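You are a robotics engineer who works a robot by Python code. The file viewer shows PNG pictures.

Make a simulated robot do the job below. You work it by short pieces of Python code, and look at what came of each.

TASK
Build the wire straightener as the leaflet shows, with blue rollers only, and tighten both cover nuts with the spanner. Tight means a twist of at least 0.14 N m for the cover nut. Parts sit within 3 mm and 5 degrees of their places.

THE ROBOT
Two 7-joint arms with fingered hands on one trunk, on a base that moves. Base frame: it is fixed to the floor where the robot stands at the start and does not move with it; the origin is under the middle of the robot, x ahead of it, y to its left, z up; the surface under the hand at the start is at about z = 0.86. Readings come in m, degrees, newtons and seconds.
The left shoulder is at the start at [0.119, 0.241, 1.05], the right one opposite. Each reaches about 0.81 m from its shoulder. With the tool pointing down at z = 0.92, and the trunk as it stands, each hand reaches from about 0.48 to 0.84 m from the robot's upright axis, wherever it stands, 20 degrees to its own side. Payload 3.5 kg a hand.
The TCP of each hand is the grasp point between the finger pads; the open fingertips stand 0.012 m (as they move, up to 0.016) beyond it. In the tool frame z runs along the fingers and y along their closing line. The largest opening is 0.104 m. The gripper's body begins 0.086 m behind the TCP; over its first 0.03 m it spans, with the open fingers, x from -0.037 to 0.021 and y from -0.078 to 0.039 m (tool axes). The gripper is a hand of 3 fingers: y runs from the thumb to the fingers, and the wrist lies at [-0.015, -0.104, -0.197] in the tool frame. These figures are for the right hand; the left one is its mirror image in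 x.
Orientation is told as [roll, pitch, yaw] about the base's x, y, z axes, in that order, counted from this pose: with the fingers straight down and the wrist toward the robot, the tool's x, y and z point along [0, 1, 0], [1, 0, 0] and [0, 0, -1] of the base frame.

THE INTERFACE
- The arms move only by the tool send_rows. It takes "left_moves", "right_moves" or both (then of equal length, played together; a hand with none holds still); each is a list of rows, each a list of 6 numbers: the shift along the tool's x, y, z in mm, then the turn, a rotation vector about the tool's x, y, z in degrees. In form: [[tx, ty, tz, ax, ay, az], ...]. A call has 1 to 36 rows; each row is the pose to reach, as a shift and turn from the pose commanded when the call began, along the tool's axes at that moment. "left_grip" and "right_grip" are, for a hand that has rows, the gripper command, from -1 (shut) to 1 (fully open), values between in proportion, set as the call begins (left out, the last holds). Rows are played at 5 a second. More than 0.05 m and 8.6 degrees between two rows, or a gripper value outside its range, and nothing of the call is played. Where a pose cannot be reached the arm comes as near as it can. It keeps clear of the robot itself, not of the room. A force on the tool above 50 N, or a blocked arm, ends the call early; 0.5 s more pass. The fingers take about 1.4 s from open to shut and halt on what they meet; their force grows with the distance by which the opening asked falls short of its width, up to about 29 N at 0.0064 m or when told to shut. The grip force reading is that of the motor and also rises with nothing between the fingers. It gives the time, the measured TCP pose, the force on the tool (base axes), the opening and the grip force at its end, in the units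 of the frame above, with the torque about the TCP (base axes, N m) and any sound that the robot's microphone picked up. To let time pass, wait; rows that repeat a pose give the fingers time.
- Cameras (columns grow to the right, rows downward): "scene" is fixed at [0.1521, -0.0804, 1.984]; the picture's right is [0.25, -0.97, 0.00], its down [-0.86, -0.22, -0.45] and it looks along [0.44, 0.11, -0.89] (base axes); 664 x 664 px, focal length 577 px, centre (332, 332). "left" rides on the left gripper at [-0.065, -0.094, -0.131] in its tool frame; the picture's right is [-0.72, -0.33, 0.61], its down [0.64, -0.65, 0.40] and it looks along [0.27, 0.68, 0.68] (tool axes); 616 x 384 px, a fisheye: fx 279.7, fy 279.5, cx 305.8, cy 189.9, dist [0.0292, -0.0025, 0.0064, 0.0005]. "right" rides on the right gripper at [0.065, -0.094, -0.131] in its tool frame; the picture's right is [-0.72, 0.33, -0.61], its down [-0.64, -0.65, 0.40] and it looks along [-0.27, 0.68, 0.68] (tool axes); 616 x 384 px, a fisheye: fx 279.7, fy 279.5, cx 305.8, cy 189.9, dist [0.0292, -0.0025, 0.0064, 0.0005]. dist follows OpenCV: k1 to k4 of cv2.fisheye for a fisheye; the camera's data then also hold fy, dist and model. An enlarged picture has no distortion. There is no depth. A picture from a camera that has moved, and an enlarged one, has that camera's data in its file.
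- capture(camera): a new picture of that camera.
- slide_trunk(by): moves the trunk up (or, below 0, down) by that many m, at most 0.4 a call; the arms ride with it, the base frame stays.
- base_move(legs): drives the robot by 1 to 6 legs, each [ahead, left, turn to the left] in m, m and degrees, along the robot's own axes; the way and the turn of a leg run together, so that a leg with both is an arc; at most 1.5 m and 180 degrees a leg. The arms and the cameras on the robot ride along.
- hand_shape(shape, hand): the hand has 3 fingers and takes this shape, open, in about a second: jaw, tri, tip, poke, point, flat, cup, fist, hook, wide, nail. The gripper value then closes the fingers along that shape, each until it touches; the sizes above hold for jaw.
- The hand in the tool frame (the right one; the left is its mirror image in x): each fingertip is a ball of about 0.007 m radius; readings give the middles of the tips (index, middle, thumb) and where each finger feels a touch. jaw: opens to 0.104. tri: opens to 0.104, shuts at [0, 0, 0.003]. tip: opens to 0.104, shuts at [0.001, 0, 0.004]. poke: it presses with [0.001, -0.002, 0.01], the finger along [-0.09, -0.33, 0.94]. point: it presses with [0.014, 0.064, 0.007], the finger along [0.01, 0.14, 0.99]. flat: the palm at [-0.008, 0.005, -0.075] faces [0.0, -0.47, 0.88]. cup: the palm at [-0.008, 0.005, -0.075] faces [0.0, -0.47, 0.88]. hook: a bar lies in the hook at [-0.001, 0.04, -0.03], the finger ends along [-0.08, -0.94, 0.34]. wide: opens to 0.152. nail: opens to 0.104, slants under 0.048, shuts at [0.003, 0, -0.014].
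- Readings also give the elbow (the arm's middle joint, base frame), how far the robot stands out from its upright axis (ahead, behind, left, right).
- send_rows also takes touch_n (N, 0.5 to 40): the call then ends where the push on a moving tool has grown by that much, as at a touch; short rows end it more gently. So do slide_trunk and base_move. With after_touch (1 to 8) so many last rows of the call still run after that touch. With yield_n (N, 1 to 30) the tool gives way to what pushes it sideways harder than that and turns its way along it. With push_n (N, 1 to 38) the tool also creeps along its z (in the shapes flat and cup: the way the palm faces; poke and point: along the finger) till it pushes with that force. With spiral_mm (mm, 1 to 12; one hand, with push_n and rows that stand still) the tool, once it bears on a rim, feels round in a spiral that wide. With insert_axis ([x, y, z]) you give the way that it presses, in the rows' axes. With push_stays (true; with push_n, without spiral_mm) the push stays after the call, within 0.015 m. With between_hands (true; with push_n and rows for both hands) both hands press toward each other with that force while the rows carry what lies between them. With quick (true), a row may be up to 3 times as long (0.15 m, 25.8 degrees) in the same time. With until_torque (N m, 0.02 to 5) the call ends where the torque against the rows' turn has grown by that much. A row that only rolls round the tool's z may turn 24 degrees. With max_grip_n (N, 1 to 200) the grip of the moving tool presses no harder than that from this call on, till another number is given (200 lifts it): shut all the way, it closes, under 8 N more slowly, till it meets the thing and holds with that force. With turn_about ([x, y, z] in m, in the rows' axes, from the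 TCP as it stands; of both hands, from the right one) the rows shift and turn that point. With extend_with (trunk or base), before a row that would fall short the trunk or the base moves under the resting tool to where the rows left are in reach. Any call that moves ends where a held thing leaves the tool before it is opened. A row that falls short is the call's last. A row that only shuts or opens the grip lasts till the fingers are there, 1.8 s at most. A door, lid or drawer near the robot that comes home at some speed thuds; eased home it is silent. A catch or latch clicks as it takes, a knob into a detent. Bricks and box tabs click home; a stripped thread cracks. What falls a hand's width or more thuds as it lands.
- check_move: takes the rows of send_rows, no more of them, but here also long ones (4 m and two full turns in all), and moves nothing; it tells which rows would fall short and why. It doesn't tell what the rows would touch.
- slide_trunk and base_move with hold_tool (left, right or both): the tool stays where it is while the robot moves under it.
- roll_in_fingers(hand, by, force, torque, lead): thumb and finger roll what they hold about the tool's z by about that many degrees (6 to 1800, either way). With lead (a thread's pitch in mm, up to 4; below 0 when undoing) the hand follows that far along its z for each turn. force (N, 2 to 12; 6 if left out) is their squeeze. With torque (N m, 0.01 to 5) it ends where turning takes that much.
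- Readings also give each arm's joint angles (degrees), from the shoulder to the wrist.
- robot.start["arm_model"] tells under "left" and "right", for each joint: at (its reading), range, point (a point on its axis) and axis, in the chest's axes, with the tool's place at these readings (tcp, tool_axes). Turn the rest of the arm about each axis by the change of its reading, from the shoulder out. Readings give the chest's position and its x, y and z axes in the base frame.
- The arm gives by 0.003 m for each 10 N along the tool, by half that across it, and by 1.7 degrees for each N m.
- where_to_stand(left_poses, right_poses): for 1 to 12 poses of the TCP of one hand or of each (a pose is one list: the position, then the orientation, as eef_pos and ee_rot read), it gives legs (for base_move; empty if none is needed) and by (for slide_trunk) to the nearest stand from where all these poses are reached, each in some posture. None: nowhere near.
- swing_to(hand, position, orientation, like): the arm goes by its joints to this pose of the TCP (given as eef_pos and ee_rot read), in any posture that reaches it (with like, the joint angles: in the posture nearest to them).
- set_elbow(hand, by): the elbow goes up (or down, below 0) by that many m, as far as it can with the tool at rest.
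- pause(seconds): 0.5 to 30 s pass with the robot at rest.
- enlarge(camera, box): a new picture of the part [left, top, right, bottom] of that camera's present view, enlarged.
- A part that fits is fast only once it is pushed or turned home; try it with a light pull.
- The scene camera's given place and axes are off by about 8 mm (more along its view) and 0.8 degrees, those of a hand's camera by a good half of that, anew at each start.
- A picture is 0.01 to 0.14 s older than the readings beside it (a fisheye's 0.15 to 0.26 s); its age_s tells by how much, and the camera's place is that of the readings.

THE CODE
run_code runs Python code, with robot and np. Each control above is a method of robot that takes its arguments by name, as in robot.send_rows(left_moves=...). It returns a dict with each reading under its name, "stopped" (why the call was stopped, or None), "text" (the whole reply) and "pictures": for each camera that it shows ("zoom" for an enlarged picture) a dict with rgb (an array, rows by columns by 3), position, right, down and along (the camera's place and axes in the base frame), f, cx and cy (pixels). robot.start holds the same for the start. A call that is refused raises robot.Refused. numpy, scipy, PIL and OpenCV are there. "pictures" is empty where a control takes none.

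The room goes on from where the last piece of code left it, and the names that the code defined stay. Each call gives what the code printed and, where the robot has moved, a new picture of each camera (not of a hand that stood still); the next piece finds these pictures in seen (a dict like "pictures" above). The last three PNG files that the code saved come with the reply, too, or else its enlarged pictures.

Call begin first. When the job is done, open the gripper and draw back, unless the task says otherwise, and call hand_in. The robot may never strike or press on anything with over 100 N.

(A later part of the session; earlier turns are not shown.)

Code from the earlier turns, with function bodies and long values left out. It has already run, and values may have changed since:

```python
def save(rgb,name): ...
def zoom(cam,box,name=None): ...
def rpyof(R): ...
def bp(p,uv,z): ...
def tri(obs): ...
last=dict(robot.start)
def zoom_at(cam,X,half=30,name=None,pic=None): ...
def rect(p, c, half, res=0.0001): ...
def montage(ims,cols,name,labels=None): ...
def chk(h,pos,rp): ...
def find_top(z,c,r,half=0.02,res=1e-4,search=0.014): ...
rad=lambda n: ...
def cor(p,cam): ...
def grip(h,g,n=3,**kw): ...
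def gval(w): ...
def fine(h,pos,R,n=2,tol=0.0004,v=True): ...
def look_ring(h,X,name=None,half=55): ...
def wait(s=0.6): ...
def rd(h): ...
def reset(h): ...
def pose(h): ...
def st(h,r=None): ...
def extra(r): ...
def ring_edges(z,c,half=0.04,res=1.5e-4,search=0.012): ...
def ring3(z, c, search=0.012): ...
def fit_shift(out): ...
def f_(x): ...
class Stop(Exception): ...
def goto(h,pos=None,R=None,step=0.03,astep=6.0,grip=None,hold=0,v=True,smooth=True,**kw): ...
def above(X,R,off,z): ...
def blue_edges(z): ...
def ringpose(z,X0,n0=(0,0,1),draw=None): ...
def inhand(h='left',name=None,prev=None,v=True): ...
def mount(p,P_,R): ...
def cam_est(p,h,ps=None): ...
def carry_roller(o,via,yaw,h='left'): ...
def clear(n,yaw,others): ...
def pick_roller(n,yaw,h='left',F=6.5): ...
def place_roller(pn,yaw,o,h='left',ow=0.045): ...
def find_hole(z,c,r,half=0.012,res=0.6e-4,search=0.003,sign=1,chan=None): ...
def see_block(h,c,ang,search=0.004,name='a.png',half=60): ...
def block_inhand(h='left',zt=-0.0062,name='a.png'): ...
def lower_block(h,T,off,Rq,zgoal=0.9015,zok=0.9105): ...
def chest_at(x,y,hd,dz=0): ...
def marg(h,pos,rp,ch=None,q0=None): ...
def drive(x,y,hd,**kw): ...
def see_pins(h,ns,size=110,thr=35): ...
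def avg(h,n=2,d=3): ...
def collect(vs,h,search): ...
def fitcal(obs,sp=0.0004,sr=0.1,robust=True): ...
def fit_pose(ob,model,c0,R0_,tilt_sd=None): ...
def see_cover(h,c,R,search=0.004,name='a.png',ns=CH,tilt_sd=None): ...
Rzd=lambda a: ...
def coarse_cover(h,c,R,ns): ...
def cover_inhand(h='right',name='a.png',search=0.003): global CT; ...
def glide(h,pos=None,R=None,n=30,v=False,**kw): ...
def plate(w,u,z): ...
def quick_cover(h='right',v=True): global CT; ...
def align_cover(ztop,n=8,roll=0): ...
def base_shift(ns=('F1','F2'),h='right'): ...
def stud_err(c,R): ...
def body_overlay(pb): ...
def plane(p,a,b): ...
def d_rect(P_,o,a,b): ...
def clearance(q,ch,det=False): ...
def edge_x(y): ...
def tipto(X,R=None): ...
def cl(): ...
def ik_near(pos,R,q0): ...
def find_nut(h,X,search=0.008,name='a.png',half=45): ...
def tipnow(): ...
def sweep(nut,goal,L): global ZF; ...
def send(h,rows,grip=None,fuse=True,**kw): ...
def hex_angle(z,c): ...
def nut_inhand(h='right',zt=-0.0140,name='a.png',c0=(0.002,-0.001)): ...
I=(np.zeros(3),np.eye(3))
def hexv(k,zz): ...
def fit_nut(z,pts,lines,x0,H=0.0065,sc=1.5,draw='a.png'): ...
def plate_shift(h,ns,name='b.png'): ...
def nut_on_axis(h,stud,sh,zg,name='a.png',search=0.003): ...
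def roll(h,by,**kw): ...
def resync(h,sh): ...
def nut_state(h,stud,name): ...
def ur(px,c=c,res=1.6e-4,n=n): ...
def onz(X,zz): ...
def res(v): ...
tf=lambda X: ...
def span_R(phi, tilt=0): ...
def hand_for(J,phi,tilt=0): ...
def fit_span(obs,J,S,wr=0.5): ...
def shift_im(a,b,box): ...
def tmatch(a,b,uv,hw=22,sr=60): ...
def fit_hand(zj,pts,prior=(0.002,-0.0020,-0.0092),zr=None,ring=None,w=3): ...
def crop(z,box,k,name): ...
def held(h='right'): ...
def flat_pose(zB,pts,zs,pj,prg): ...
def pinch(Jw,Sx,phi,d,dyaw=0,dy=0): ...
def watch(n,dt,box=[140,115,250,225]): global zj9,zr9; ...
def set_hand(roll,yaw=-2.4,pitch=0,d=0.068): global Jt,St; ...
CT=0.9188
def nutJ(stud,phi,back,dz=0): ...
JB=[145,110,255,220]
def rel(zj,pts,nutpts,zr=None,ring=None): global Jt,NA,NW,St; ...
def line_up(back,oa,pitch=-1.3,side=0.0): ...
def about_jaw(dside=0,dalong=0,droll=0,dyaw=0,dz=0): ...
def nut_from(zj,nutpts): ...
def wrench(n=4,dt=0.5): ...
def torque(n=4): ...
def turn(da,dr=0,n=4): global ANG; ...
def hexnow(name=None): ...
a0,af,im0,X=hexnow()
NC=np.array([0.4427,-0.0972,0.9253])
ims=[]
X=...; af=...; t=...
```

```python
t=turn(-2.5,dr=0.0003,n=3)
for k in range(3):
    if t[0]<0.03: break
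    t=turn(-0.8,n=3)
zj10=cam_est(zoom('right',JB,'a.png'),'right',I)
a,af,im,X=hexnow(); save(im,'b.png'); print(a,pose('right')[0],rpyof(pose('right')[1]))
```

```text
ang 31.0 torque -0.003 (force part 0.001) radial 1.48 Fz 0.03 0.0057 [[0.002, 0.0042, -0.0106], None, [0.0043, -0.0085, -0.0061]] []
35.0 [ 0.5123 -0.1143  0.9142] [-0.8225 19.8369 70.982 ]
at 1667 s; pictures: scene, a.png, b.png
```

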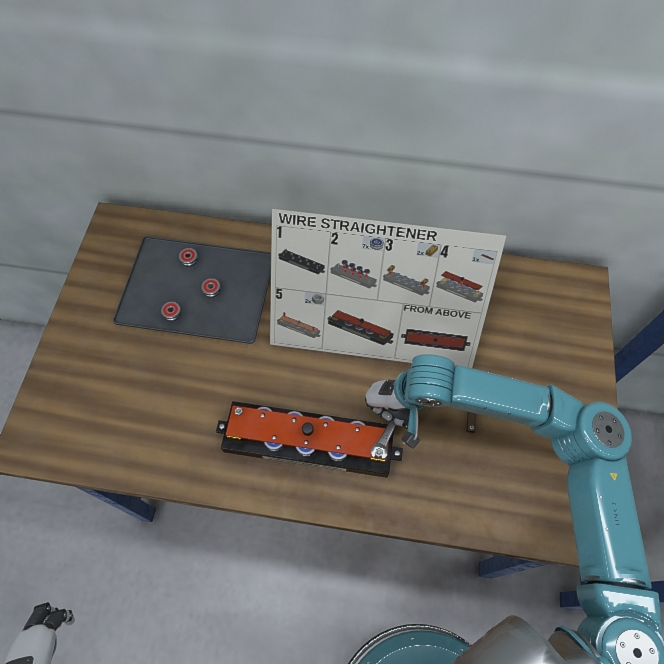

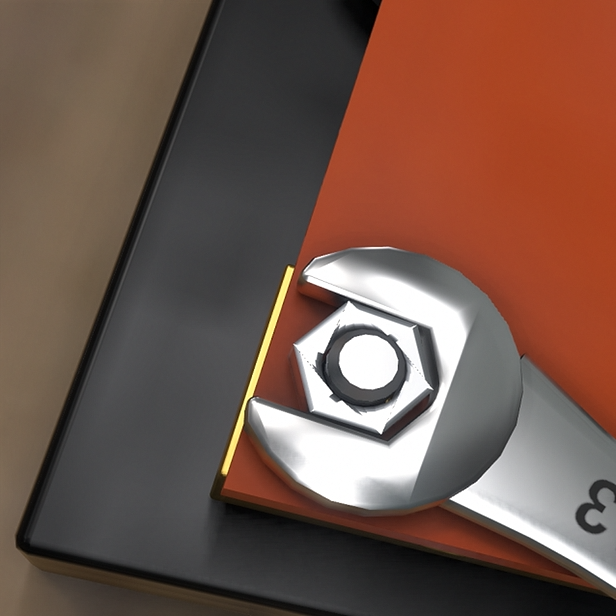

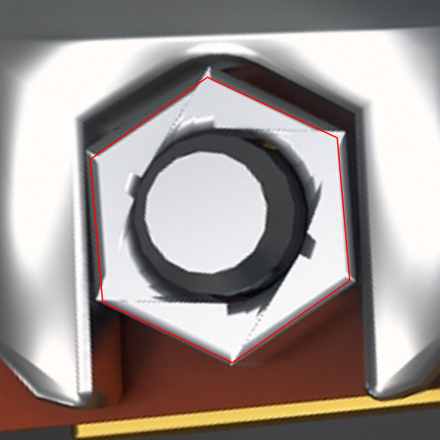

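```python
t=turn(-1.2,dr=0.0003,n=3)
a=np.radians(4); u=np.array([np.cos(a),np.sin(a),0]); w=np.array([-u[1],u[0],0])
p,R=pose('right')
r=goto('right',p+0.008*u,R,step=0.001,touch_n=3.5); held()
r=wait(0.6); print(r['right_mean force']); zoom('right',JB,'a.png')
r=goto('right',p+0.022*u,R,step=0.002,touch_n=3.5); held()
r=wait(0.8); print(r['right_mean force'])
zj10=cam_est(zoom('right',JB,'b.png'),'right',I); zr10=cam_est(zoom('right',[355,265,435,345]),'right',I)
z,c=nut_state('right','studR','c.png')
```

```text
ang 29.8 torque 0.001 (force part -0.002) radial 1.67 Fz 0.03 0.0056 [[0.0015, 0.0038, -0.0105], None, [0.003, -0.008, -0.0064]] []
right t 1671.3 est [ 0.5208 -0.1124  0.9141] read [0.5196, -0.113, 0.9137] [-0.7, 19.8, 72.1] F [-0.8, -1.0, -0.4] T [0.01, 0.02, 0.03] w 0.0061 gf 8.0 stop None
  held w 0.0061 gf 8.0 [[0.0033, 0.0035, -0.0116], None, [0.006, -0.0076, -0.0073]]
[0.05, -0.76, -0.56]
right t 1673.8 est [ 0.5349 -0.1114  0.9141] read [0.5344, -0.1113, 0.9134] [-0.7, 20.0, 72.1] F [-0.5, -0.3, -0.7] T [-0.03, 0.0, -0.02] w 0.0062 gf 7.9 stop None
  held w 0.0062 gf 7.9 [[0.0032, 0.0039, -0.0123], None, [0.0026, -0.0085, -0.0067]]
[-0.11, -0.01, -0.78]
studR cam [ 0.0151 -0.0359  0.1461]
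at 1675 s; pictures: scene, right, a.png, b.png, c.png
```

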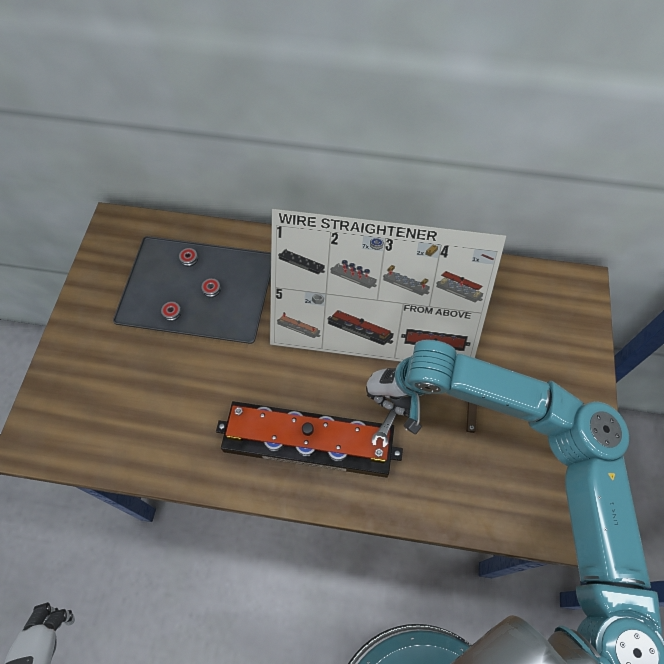

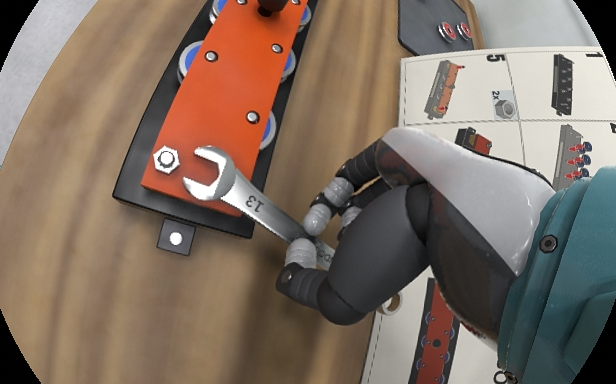

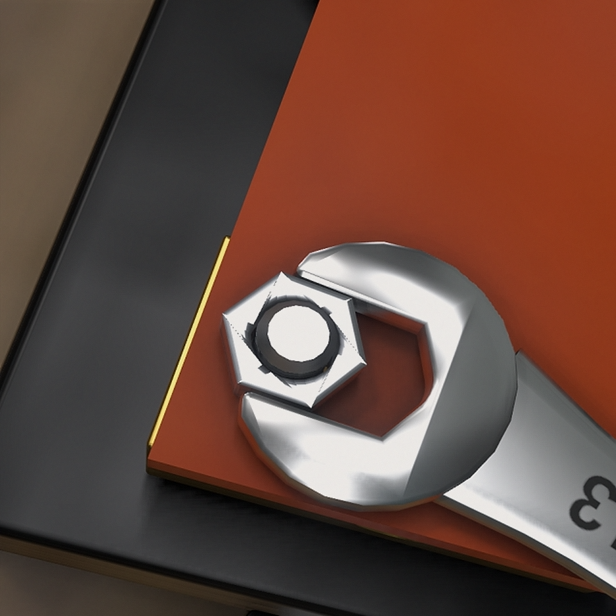

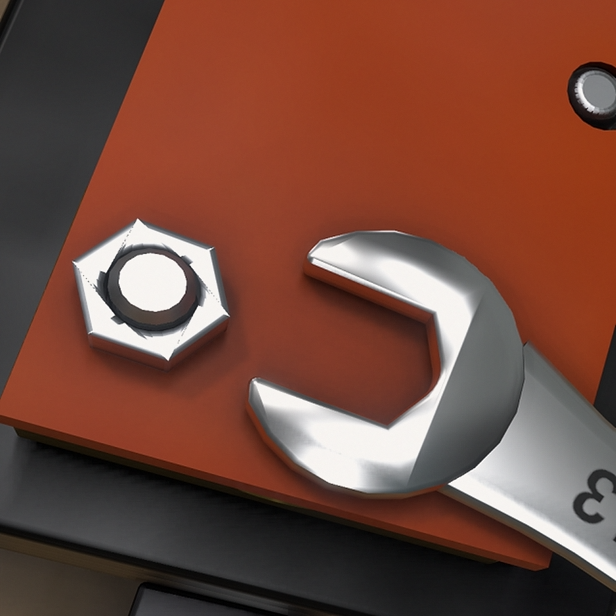

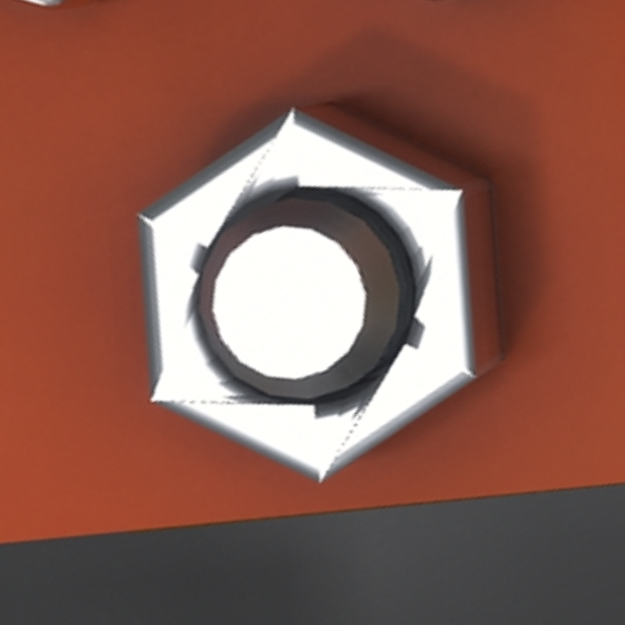

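```python
Jt,St=fit_hand(zj10,{0:(310,260),1:(432,314),2:(388,428),3:(253,380),7:(426,326)})
p,R=pose('right'); q0=last['right_joint angles']
for sd in [(-0.03,-0.2,40),(-0.03,-0.15,40),(-0.05,-0.12,35),(-0.03,-0.1,35),(-0.06,-0.08,30),(-0.02,-0.22,45),(-0.06,-0.15,40)]:
    ch=chest_at(*sd); out=[marg('right',p,rpyof(R),ch,q0=q0)[0]]
    for phi,back in ((15,0.02),(15,0),(-5,0),(-25,0),(-45,0)):
        pp,RR=hand_for(nutJ('studL',phi,back),phi); out.append(marg('right',pp,rpyof(RR),ch,q0=q0)[0])
    pp,RR=hand_for(nutJ('studL',15,0.02),15); m,q=marg('right',pp,rpyof(RR),ch,q0=q0)
    print(sd,out,q,clearance(q,ch,True))
```

```text
resid [ 0.4  0.8  0.   0.3  0.9 -2.8  0.6  2.4 -1.6 -1.6 -2.5  0.8] J [ 0.071  -0.0077 -0.0074] rot [-21.5  -0.5  -4.2]
(-0.03, -0.2, 40) [29, -1, 10, 31, 31, 30] [114.  -9. -81.  11.  93. -84. -40.] {'leaf': (np.float64(0.103), 0), 'wall': (np.float64(0.354), 14), 'tab': (np.float64(0.059), 0)}
(-0.03, -0.15, 40) [26, 29, 30, 32, 32, 30] [112.   8. -82.  42.  94. -86. -26.] {'leaf': (np.float64(0.108), 0), 'wall': (np.float64(0.346), 14), 'tab': (np.float64(0.056), 0)}
(-0.05, -0.12, 35) [28, 24, 29, 32, 32, 30] [112.   1. -80.  31.  93. -88. -35.] {'leaf': (np.float64(0.104), 0), 'wall': (np.float64(0.344), 14), 'tab': (np.float64(0.055), 0)}
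(-0.03, -0.1, 35) [27, 30, 31, 32, 32, 30] [113.  11. -84.  52.  97. -85. -24.] {'leaf': (np.float64(0.107), 0), 'wall': (np.float64(0.344), 14), 'tab': (np.float64(0.06), 0)}
(-0.06, -0.08, 30) [29, 22, 29, 32, 32, 31] [113.  -1. -80.  30.  94. -88. -38.] {'leaf': (np.float64(0.103), 0), 'wall': (np.float64(0.342), 14), 'tab': (np.float64(0.063), 0)}
(-0.02, -0.22, 45) [27, -1, 27, 31, 31, 29] [114.  -6. -83.  12.  95. -85. -38.] {'leaf': (np.float64(0.114), 0), 'wall': (np.float64(0.355), 14), 'tab': (np.float64(0.058), 0)}
(-0.06, -0.15, 40) [28, 18, 28, 31, 31, 30] [112.  -0. -75.  20.  88. -89. -40.] {'leaf': (np.float64(0.105), 0), 'wall': (np.float64(0.344), 14), 'tab': (np.float64(0.056), 0)}
at 1675 s; pictures: none, as the robot has not moved
```

```python
p,R=pose('right')
glide('right',p+[0.008,0.004,0.008],R,n=6); held()
drive(-0.03,-0.10,35,hold_tool='right'); held(); cl()
r=wait(0.8); st('right')
zj10=cam_est(zoom('right',JB,'a.png'),'right',I); zr10=cam_est(zoom('right',[355,265,435,345],'b.png'),'right',I)
```

```text
held w 0.0062 gf 7.5 [[0.003, 0.0041, -0.012], None, [0.0028, -0.0077, -0.0071]]
base [-0.0229, -0.1046, 35.5] None [0.0796, 0.514, 1.0786] [0.5426, -0.1077, 0.9232]
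  held w 0.0064 gf 8.3 [[0.0031, 0.0035, -0.0123], None, [0.0039, -0.0075, -0.0075]]
  q [104.0, 73.2, -68.5, 114.8, 95.3, -90.9, 5.3] elbow [0.4614, -0.3907, 1.0577] {'leaf': (np.float64(0.106), 6), 'wall': (np.float64(0.396), 14), 'tab': (np.float64(0.07), 0)} chest [0.0527, -0.0439, 1.0539]
right t 1684.0 est [ 0.5426 -0.1077  0.9232] read [0.5425, -0.1094, 0.9214] [-0.8, 19.9, 71.9] F [0.4, 0.3, -0.8] T [0.02, -0.02, 0.0] w 0.0064 gf 7.9 stop None
at 1684 s; pictures: scene, right, left, a.png, b.png
```

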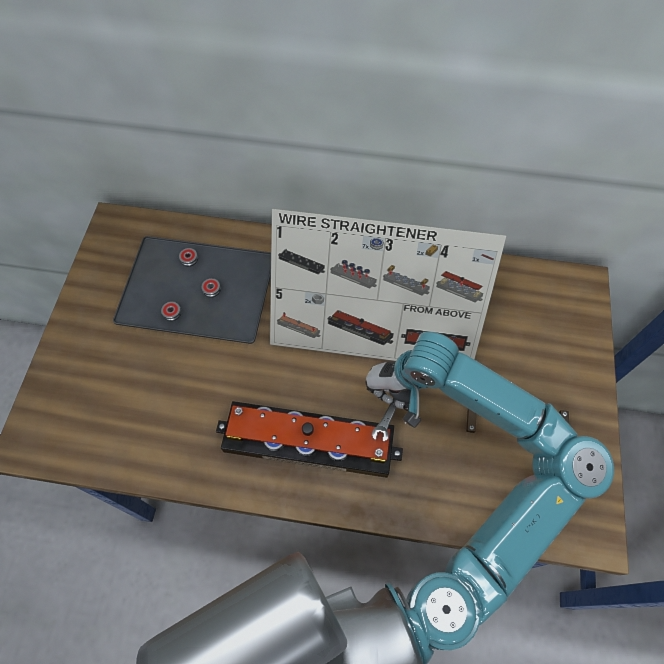

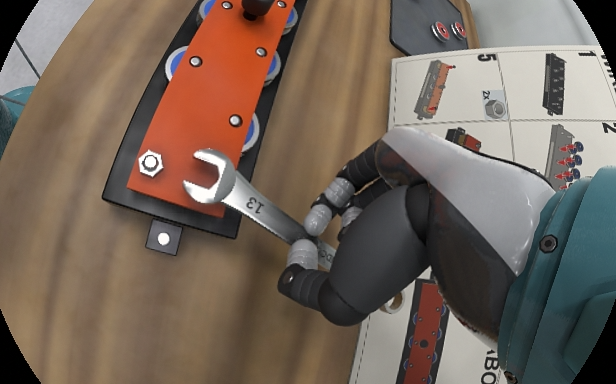

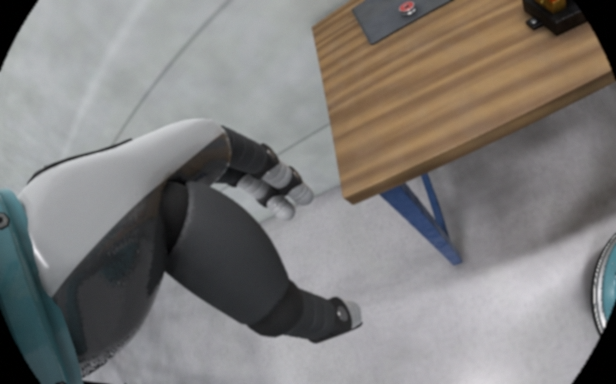

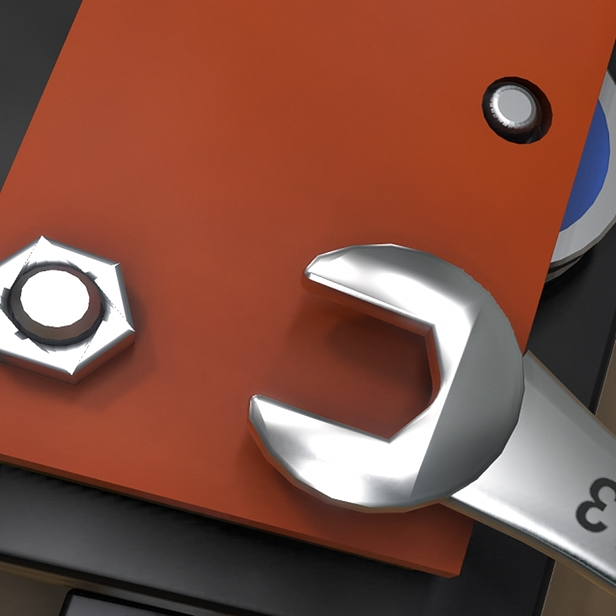

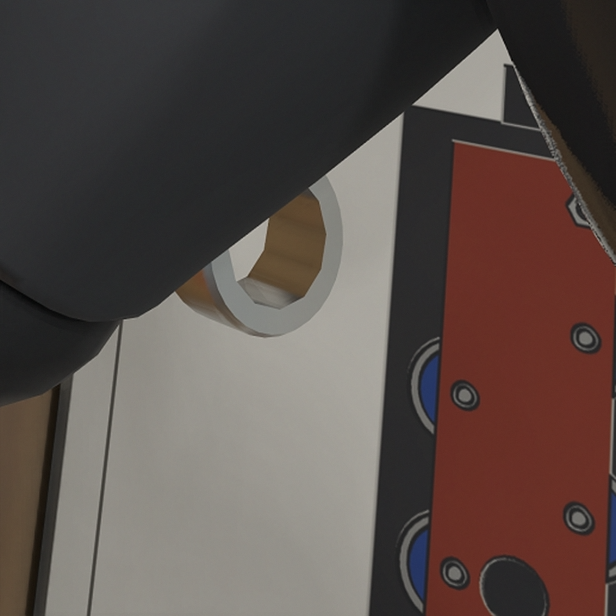

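```python
reset('right')
Jt,St=fit_hand(zj10,{0:(308,273),1:(433,326),2:(389,439),3:(255,396),7:(427,338)},zr=zr10,ring=np.array([277,243]))
p,R=pose('right')
pa,Ra=hand_for([0.492,-0.06,0.945],0)
pb,Rb=hand_for([0.485,0.12,0.945],10)
pc,Rc=hand_for(nutJ('studL',14.5,0.020,0.010),14.5)
print(pa,pb,pc,rpyof(Rc)); print(chk('right',pc,rpyof(Rc)))
glide('right',pa,Ra,n=12); held()
glide('right',pb,Rb,n=20); held()
glide('right',pc+[0,0,0.008],Rc,n=12); held()
glide('right',pc,Rc,n=5,v=True); held(); cl()
r=wait(0.8); print(r['right_mean force'])
zj10=cam_est(zoom('right',JB,'a.png'),'right',I); zr10=cam_est(zoom('right',[355,265,435,345],'b.png'),'right',I)
zs=zoom_at('scene',[0.49,0.18,0.92],45,'c.png')
```

```text
resid [ 1.8  2.4 -1.4 -0.1  1.2 -1.9  0.3  1.3 -1.7 -2.3 -0.6 -0.2 -2.6 -0.1] J [ 0.0701 -0.008  -0.006 ] rot [-22.2  -1.8  -4.7]
[ 0.5621 -0.061   0.9353] [0.5543 0.1312 0.9353] [0.5406 0.2016 0.9219] [ 0.9531 22.2432 99.8864]
[0.5406 0.2016 0.9219] [ 0.9531 22.2432 99.8864] every row is in reach
True
  held w 0.0064 gf 7.9 [[0.0033, 0.0043, -0.0118], None, [0.0038, -0.0076, -0.0063]]
  held w 0.0057 gf 8.0 [[0.0036, 0.005, -0.0122], None, [0.0044, -0.0076, -0.0066]]
  held w 0.0061 gf 7.7 [[0.0041, 0.0041, -0.0122], None, [0.0016, -0.0086, -0.0066]]
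right t 1694.7 est [0.5407 0.2015 0.9223] read [0.5411, 0.2012, 0.9241] [1.2, 22.5, 100.1] F [0.4, -0.3, -0.1] T [-0.03, 0.01, 0.0] w 0.0061 gf 8.2 stop None
  held w 0.0061 gf 8.2 [[0.004, 0.0051, -0.0125], None, [0.0017, -0.0078, -0.0071]]
  q [110.2, 8.3, -73.3, 48.0, 88.3, -92.4, -24.2] elbow [0.4645, -0.0701, 1.0757] {'leaf': (np.float64(0.112), 0), 'wall': (np.float64(0.341), 14), 'tab': (np.float64(0.07), 0)} chest [0.0532, -0.0432, 1.0522]
[-0.38, -0.06, -0.98]
at 1696 s; pictures: scene, right, a.png, b.png, c.png
```

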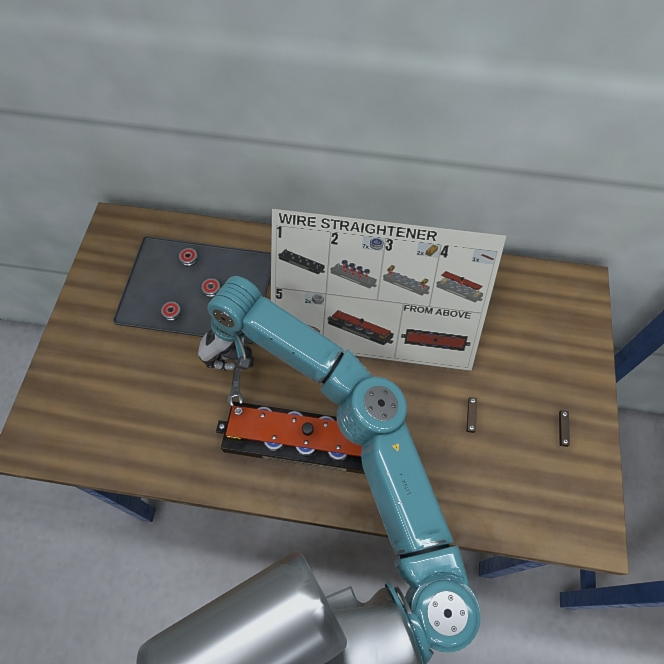

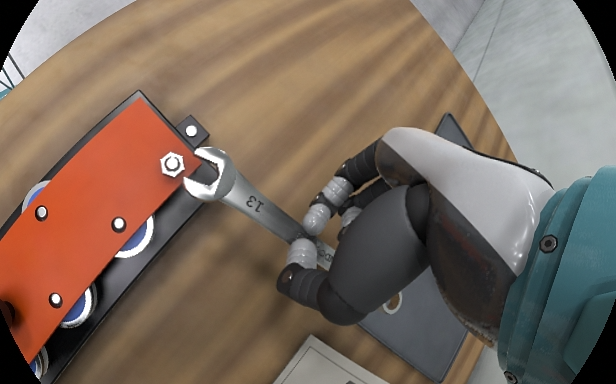

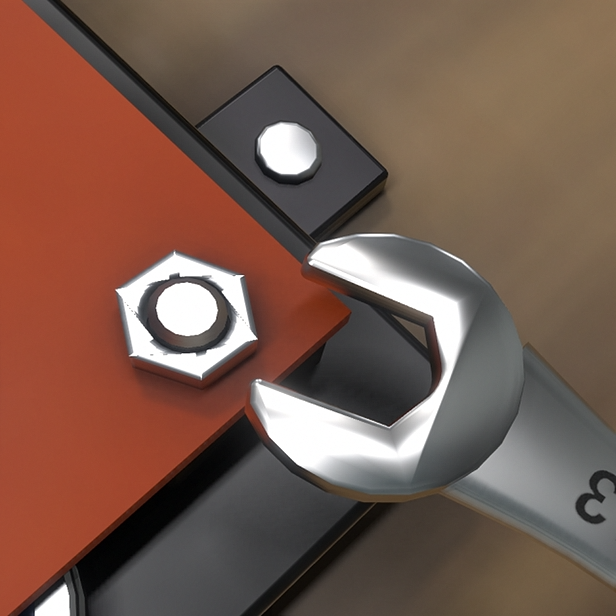

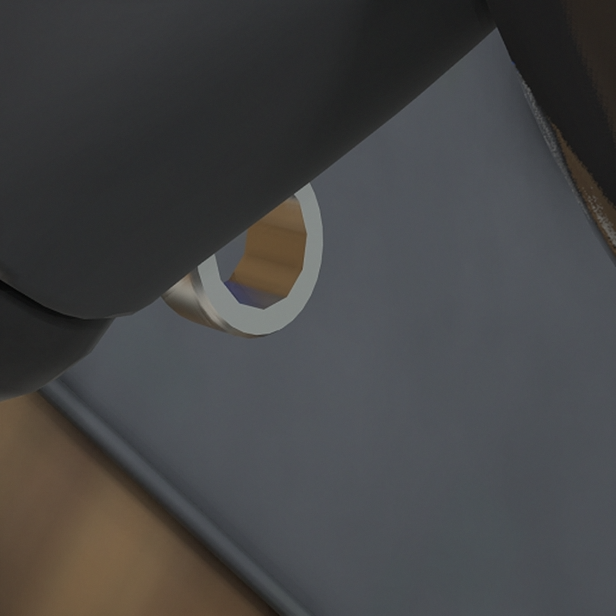

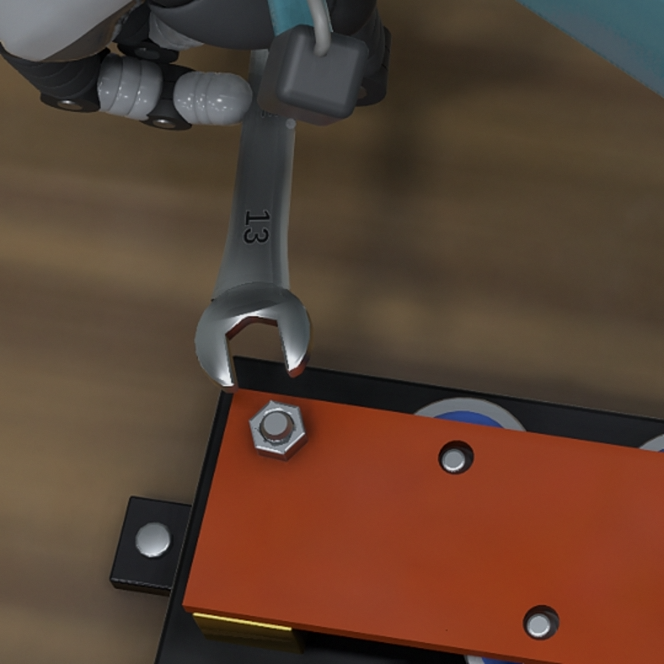

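```python
zw=rel(zj10,{0:(309,264),1:(432,317),2:(389,428),3:(256,382),7:(426,330)},[(174,252),(244,275),(257,340),(201,379),(131,355),(117,290)],zr10,np.array([259,243]))
print(pose('right')[0], avg('right',4) if 0 else '')
def line_up2(back,oa,side=0.0,dz=0.0):
    p,R=pose('right'); a=np.radians(oa); J=np.r_[NW[:2]+back*np.array([np.cos(a),np.sin(a)])+side*np.array([-np.sin(a),np.cos(a)]),CT+0.0033+dz]
    return hand_for(J,oa-15.0,-0.8)
p2,R2=line_up2(0.0168,NA); print(p2,rpyof(R2))
glide('right',p2+[0,0,0.004],R2,n=8)
glide('right',p2,R2,n=6,v=True); held()
r=wait(0.8); print(r['right_mean force'])
zj10=cam_est(zoom('right',JB,'a.png'),'right',I); zr10=cam_est(zoom('right',[355,265,435,345],'b.png'),'right',I)
zs=zoom_at('scene',[0.475,0.18,0.92],35,'c.png')
```

```text
resid [ 2.1  0.4 -0.2  0.   0.9 -1.6 -0.6  2.1 -2.2 -1.5  0.6 -0.2 -1.9  1.1] J [ 0.0709 -0.0073 -0.0065] rot [-19.4  -1.3  -4.2]
nut [0.455  0.1753 0.9253] r 0.0073 corner dir 30.7 | jaw [0.4717 0.1855 0.9323] [0.4704 0.1877 0.9214] rpy [  0.6   2.8 103.9] open dir 28.9
  jaw from nut: along 19.6  side 0.9 | on plane: along 19.5 side 3.4
[0.5407 0.2015 0.9223] 
[0.538  0.2025 0.9139] [ -0.2862  19.367  101.2852]
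right t 1699.0 est [0.538  0.2025 0.9138] read [0.5384, 0.2021, 0.9132] [-0.5, 19.4, 100.9] F [0.7, -0.4, -0.7] T [0.01, 0.01, -0.03] w 0.0061 gf 7.9 stop None
  held w 0.0061 gf 7.9 [[0.0043, 0.0051, -0.0127], None, [0.0021, -0.0078, -0.0079]]
[-0.15, 0.05, -0.46]
at 1700 s; pictures: scene, right, a.png, b.png, c.png
```

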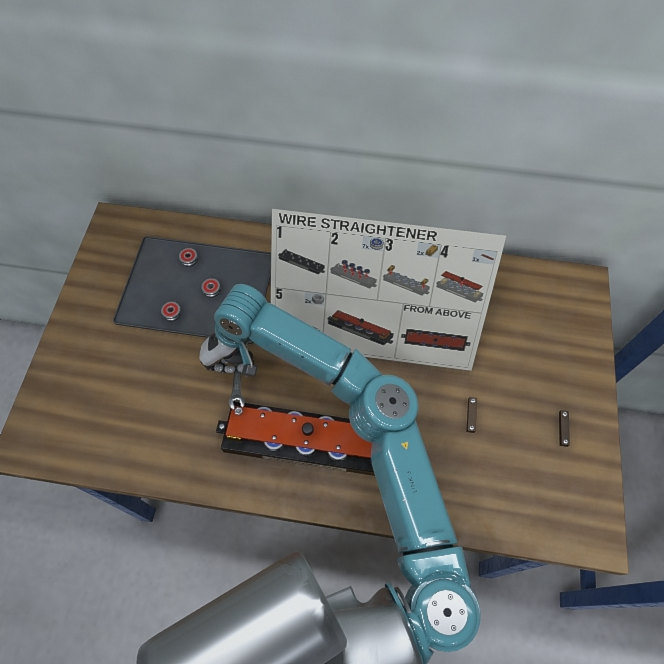

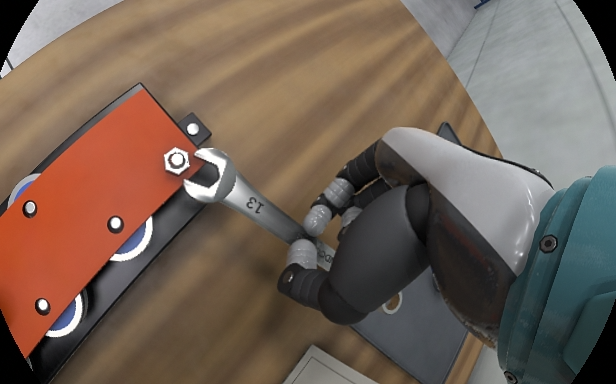

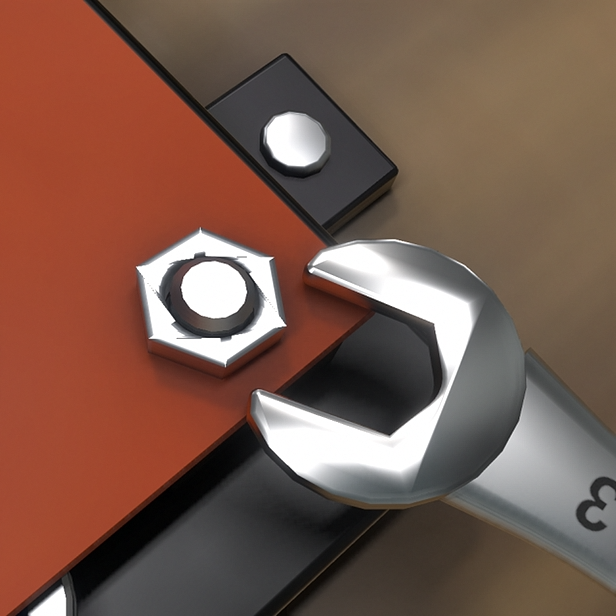

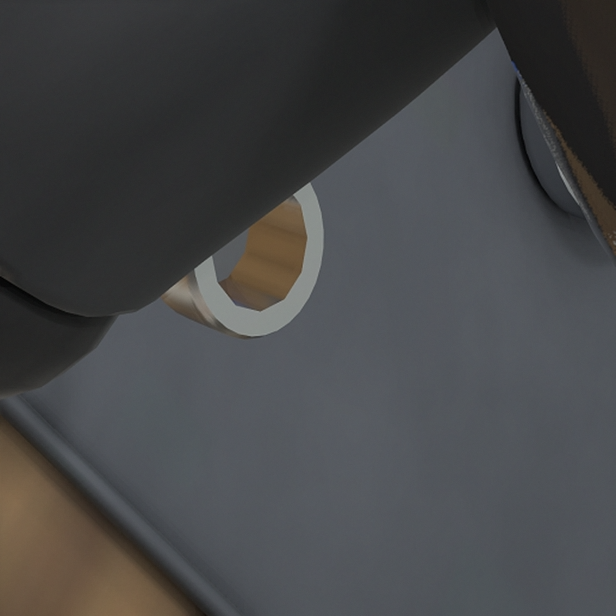

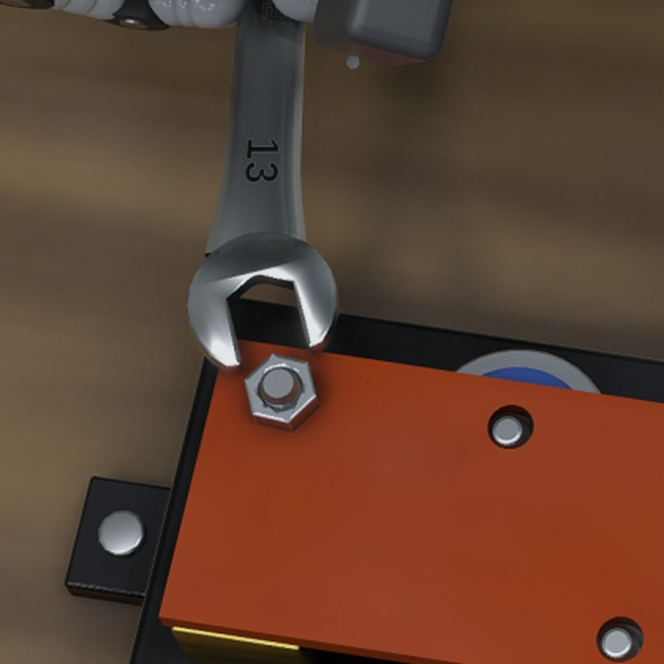

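```python
zw=rel(zj10,{0:(310,270),1:(435,324),2:(391,436),3:(257,391),7:(429,337)},[(201,229),(273,258),(287,325),(226,365),(150,338),(137,268)],zr10,np.array([259,245]))
save(rect(zw,np.r_[NW[:2]+[0.006,0.0035],0.9248],0.017,5e-5),'a.png')
save(rect(zs,np.r_[bp(zs,(272,355),0.9248)],0.017,5e-5),'b.png')
# jaw height from the two views, with the nut as the common mark
nS=bp(zs,(281,388),0.9253); zs2=dict(zs); zs2['position']=np.array(zs['position'])+(NW-nS)
for k,uv,us in ((1,(435,324),(227,297)),(2,(391,436),(294,281))): print(tri([(zw,uv),(zs2,us)]))
```

```text
resid [ 2.5  1.4 -0.9 -0.3  1.3 -1.5  0.1  2.  -2.9 -2.8  0.6 -0.3 -3.   1.2] J [ 0.0701 -0.0082 -0.0069] rot [-20.4  -0.8  -4.6]
nut [0.455  0.1746 0.9253] r 0.0074 corner dir 31.3 | jaw [0.4703 0.1833 0.9227] [0.4701 0.1836 0.9215] rpy [ -0.3  -1.  106. ] open dir 31.0
  jaw from nut: along 17.6  side -0.3 | on plane: along 17.6 side 0.0
(array([0.4703, 0.1908, 0.9269]), [np.float64(0.00023960959356090074), np.float64(0.00023960959356071016)])
(array([0.4772, 0.1791, 0.9263]), [np.float64(8.64436009994397e-06), np.float64(8.644360099852362e-06)])
at 1700 s; pictures: a.png, b.png
```

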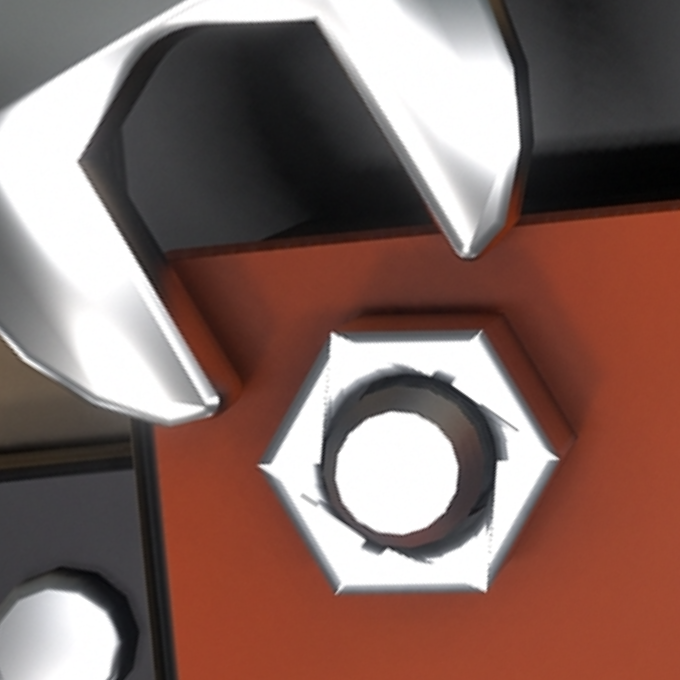

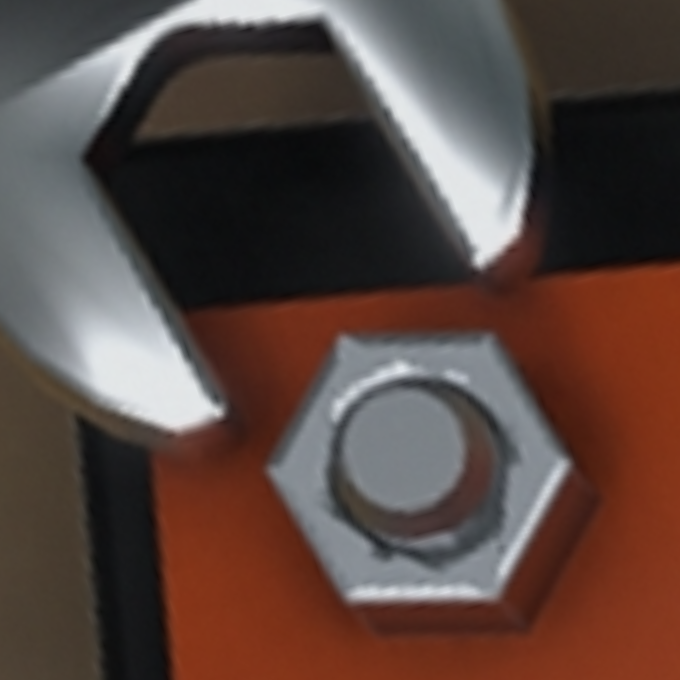

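```python
a=np.radians(31); u=np.array([np.cos(a),np.sin(a),0]); w=np.array([-u[1],u[0],0])
pA,RA=about_jaw(0.0004,0,0.7,0.0,-0.0008)
goto('right',pA,RA,v=False,hold=1)
r=goto('right',pA-0.0095*u,RA,step=0.001,touch_n=2.5); held()
r=wait(1); print(r['right_mean force'])
zj10=cam_est(zoom('right',JB,'a.png'),'right',I); zr10=cam_est(zoom('right',[355,265,435,345]),'right',I)
zs=zoom_at('scene',[0.475,0.18,0.92],35,'c.png')
```

```text
right t 1702.8 est [0.5298 0.1978 0.9129] read [0.5303, 0.198, 0.9124] [-0.5, 19.8, 101.0] F [0.5, -0.5, -0.3] T [-0.01, -0.02, -0.02] w 0.005 gf 7.7 stop None
  held w 0.005 gf 7.7 [[0.002, 0.0035, -0.0112], None, [0.0014, -0.0087, -0.0065]]
[-0.1, 0.17, -0.27]
at 1704 s; pictures: scene, right, a.png, c.png
```

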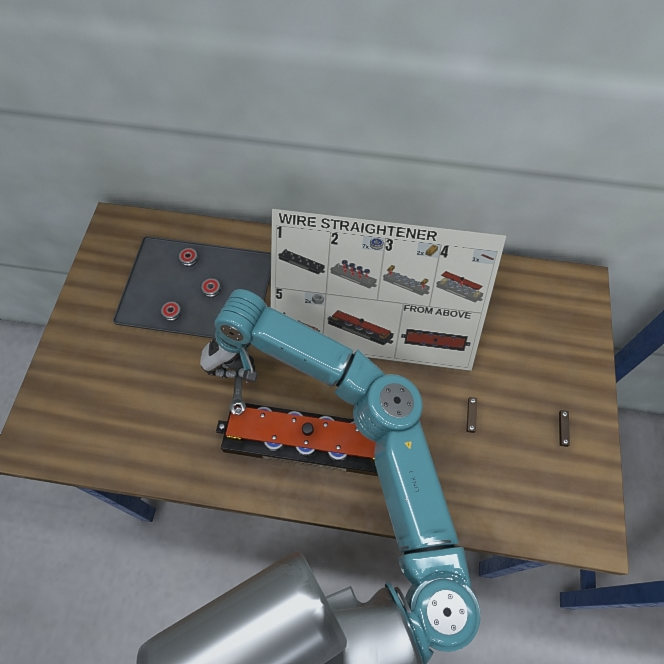

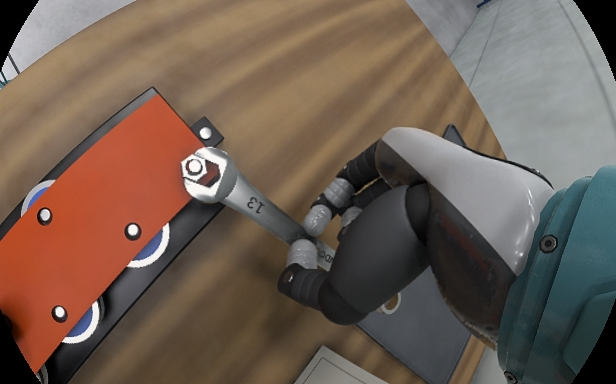

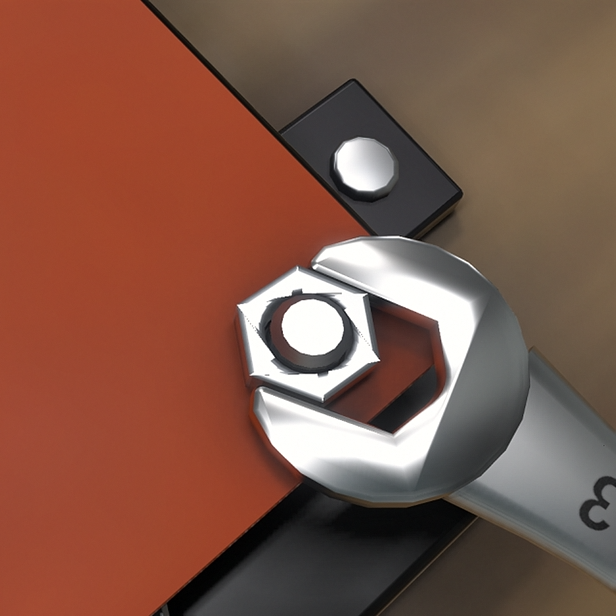

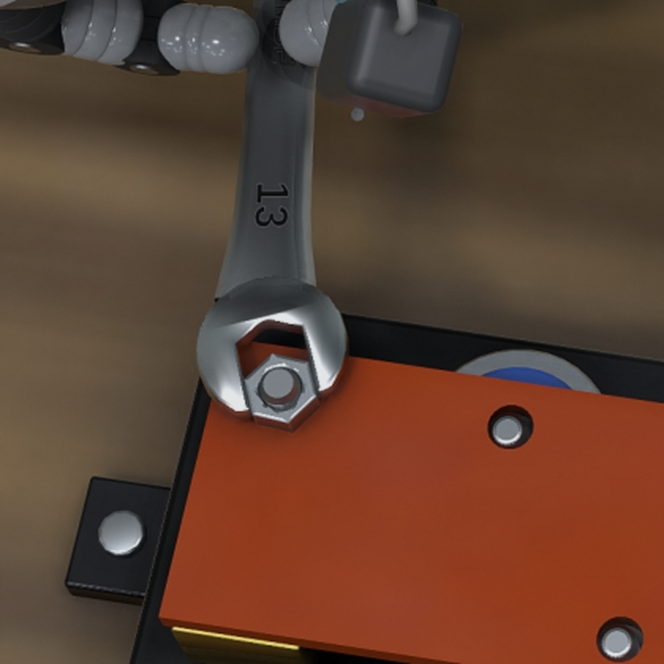

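```python
r=goto('right',pA-0.0163*u,RA,step=0.001,touch_n=2.5); held()
F_,T_=wrench(8); print(F_,T_)
zj10=cam_est(zoom('right',JB,'a.png'),'right',I)
NC=np.r_[NW[:2],0.9253]
a,af,im,X=hexnow(); save(im,'b.png'); print(a,X)
```

```text
right t 1705.5 est [0.5239 0.1943 0.9129] read [0.524, 0.1941, 0.9121] [-0.5, 19.8, 101.0] F [0.3, 0.5, -1.2] T [0.0, -0.01, -0.01] w 0.0048 gf 7.9 stop None
  held w 0.0048 gf 7.9 [[0.0018, 0.0027, -0.0112], None, [0.0011, -0.0075, -0.0068]]
[ 0.0925  0.3375 -0.7013] [-0.0025 -0.0013  0.01  ]
0.0 [0.4548 0.1749 0.9277]
at 1710 s; pictures: scene, right, a.png, b.png
```

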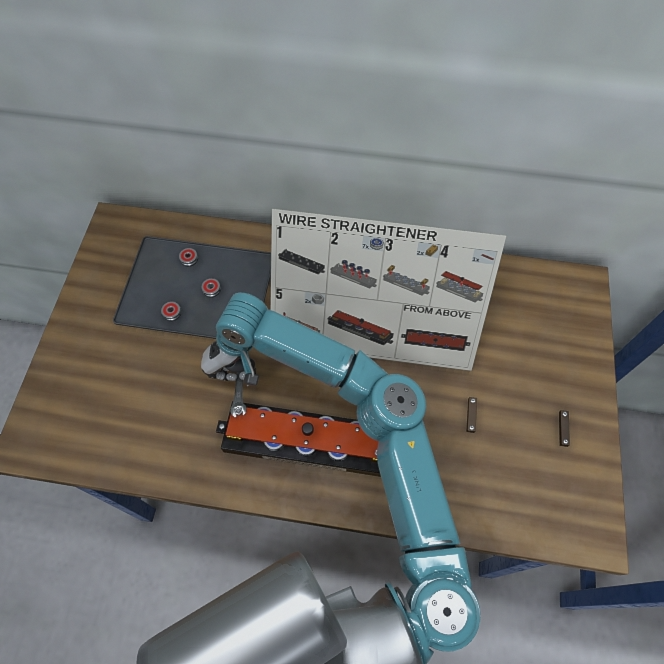

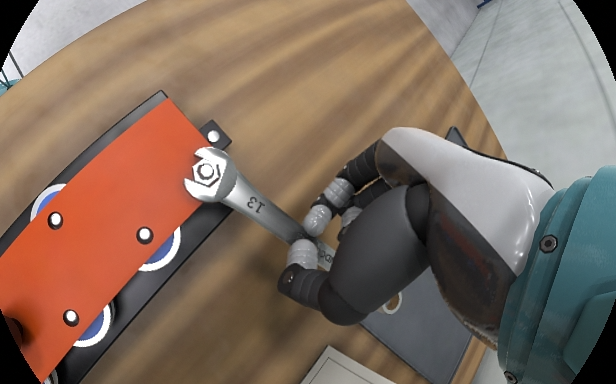

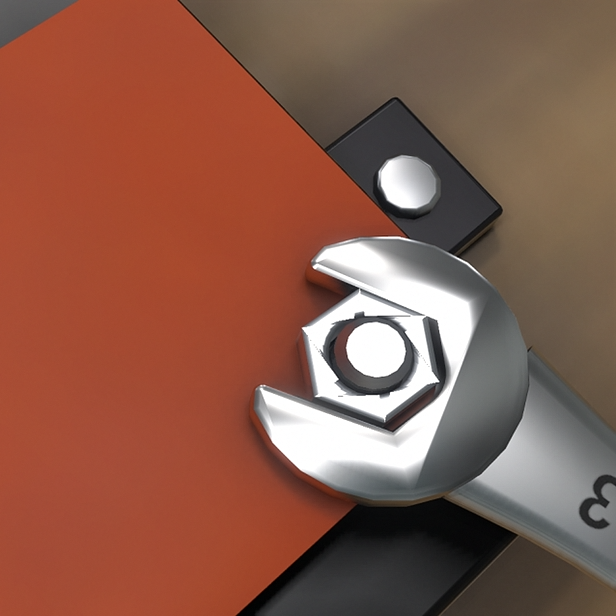

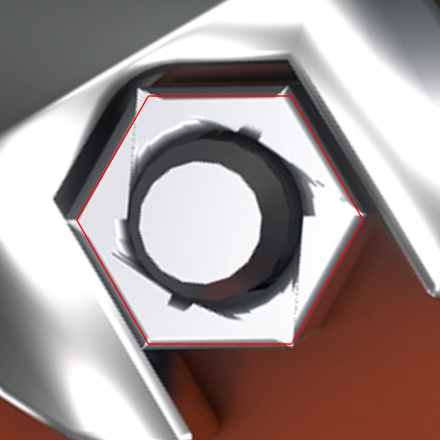

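```python
NC=np.array([0.4549,0.1749,0.9253]); Fb=np.array([0,0,-0.65]); Tb=np.zeros(3); ANG=0; t=(0,0,0,0); ims=[]
for da in (2,2,2,3,3,3,3,3):
    dr=0.0002 if t[2]>1.5 else (-0.0003 if t[2]<-0.5 else 0)
    t=turn(da,dr=dr,n=4)
    a,af,im,X=hexnow(); ims.append(im); print('   flat normal',a,X.round(4))
    if t[0]>0.22 or not last.get('right_touch'): break
montage(ims,4,'b.png'); zoom('right',JB,'a.png'); cl()
```

```text
ang 2.0 torque 0.025 (force part 0.040) radial 0.72 Fz -0.09 0.0054 [[0.0029, 0.0057, -0.0117], None, [0.0008, -0.008, -0.0067]] []
   flat normal 4.0 [0.4551 0.1751 0.9277]
ang 4.0 torque 0.132 (force part 0.114) radial 0.33 Fz 0.23 0.0054 [[0.003, 0.005, -0.0122], None, [0.0045, -0.0073, -0.0072]] []
   flat normal 0.0 [0.455  0.1746 0.9277]
ang 6.0 torque 0.173 (force part 0.171) radial -0.01 Fz 0.34 0.0056 [[0.0037, 0.0052, -0.0121], None, [0.0014, -0.0075, -0.0076]] []
   flat normal 58.0 [0.4549 0.1751 0.9277]
ang 9.0 torque 0.171 (force part 0.176) radial 2.18 Fz -0.00 0.0056 [[0.0028, 0.0046, -0.0124], None, [0.0033, -0.0081, -0.0075]] []
   flat normal 56.0 [0.4555 0.1744 0.9277]
ang 12.0 torque 0.203 (force part 0.188) radial 1.29 Fz -0.23 0.0056 [[0.0035, 0.0043, -0.0115], None, [0.0044, -0.0079, -0.0068]] []
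   flat normal 53.0 [0.4551 0.1745 0.9277]
ang 15.0 torque 0.191 (force part 0.183) radial -0.07 Fz 0.27 0.0056 [[0.0028, 0.0048, -0.012], None, [0.0058, -0.0077, -0.0069]] []
   flat normal 49.0 [0.455  0.1743 0.9277]
ang 18.0 torque 0.178 (force part 0.158) radial -0.82 Fz 0.07 0.0056 [[0.0035, 0.0048, -0.012], None, [0.0069, -0.0081, -0.0072]] []
   flat normal 44.0 [0.4548 0.1739 0.9277]
ang 21.0 torque 0.233 (force part 0.218) radial -0.05 Fz -0.44 0.0056 [[0.0032, 0.0054, -0.0124], None, [0.0041, -0.0077, -0.0062]] []
   flat normal 46.0 [0.4546 0.1749 0.9277]
  q [107.7, 21.7, -74.8, 74.2, 84.4, -88.6, 6.8] elbow [0.4951, -0.1328, 1.0592] {'leaf': (np.float64(0.101), 6), 'wall': (np.float64(0.375), 14), 'tab': (np.float64(0.06), 0)} chest [0.0533, -0.0429, 1.0519]
at 1734 s; pictures: scene, right, b.png, a.png
```

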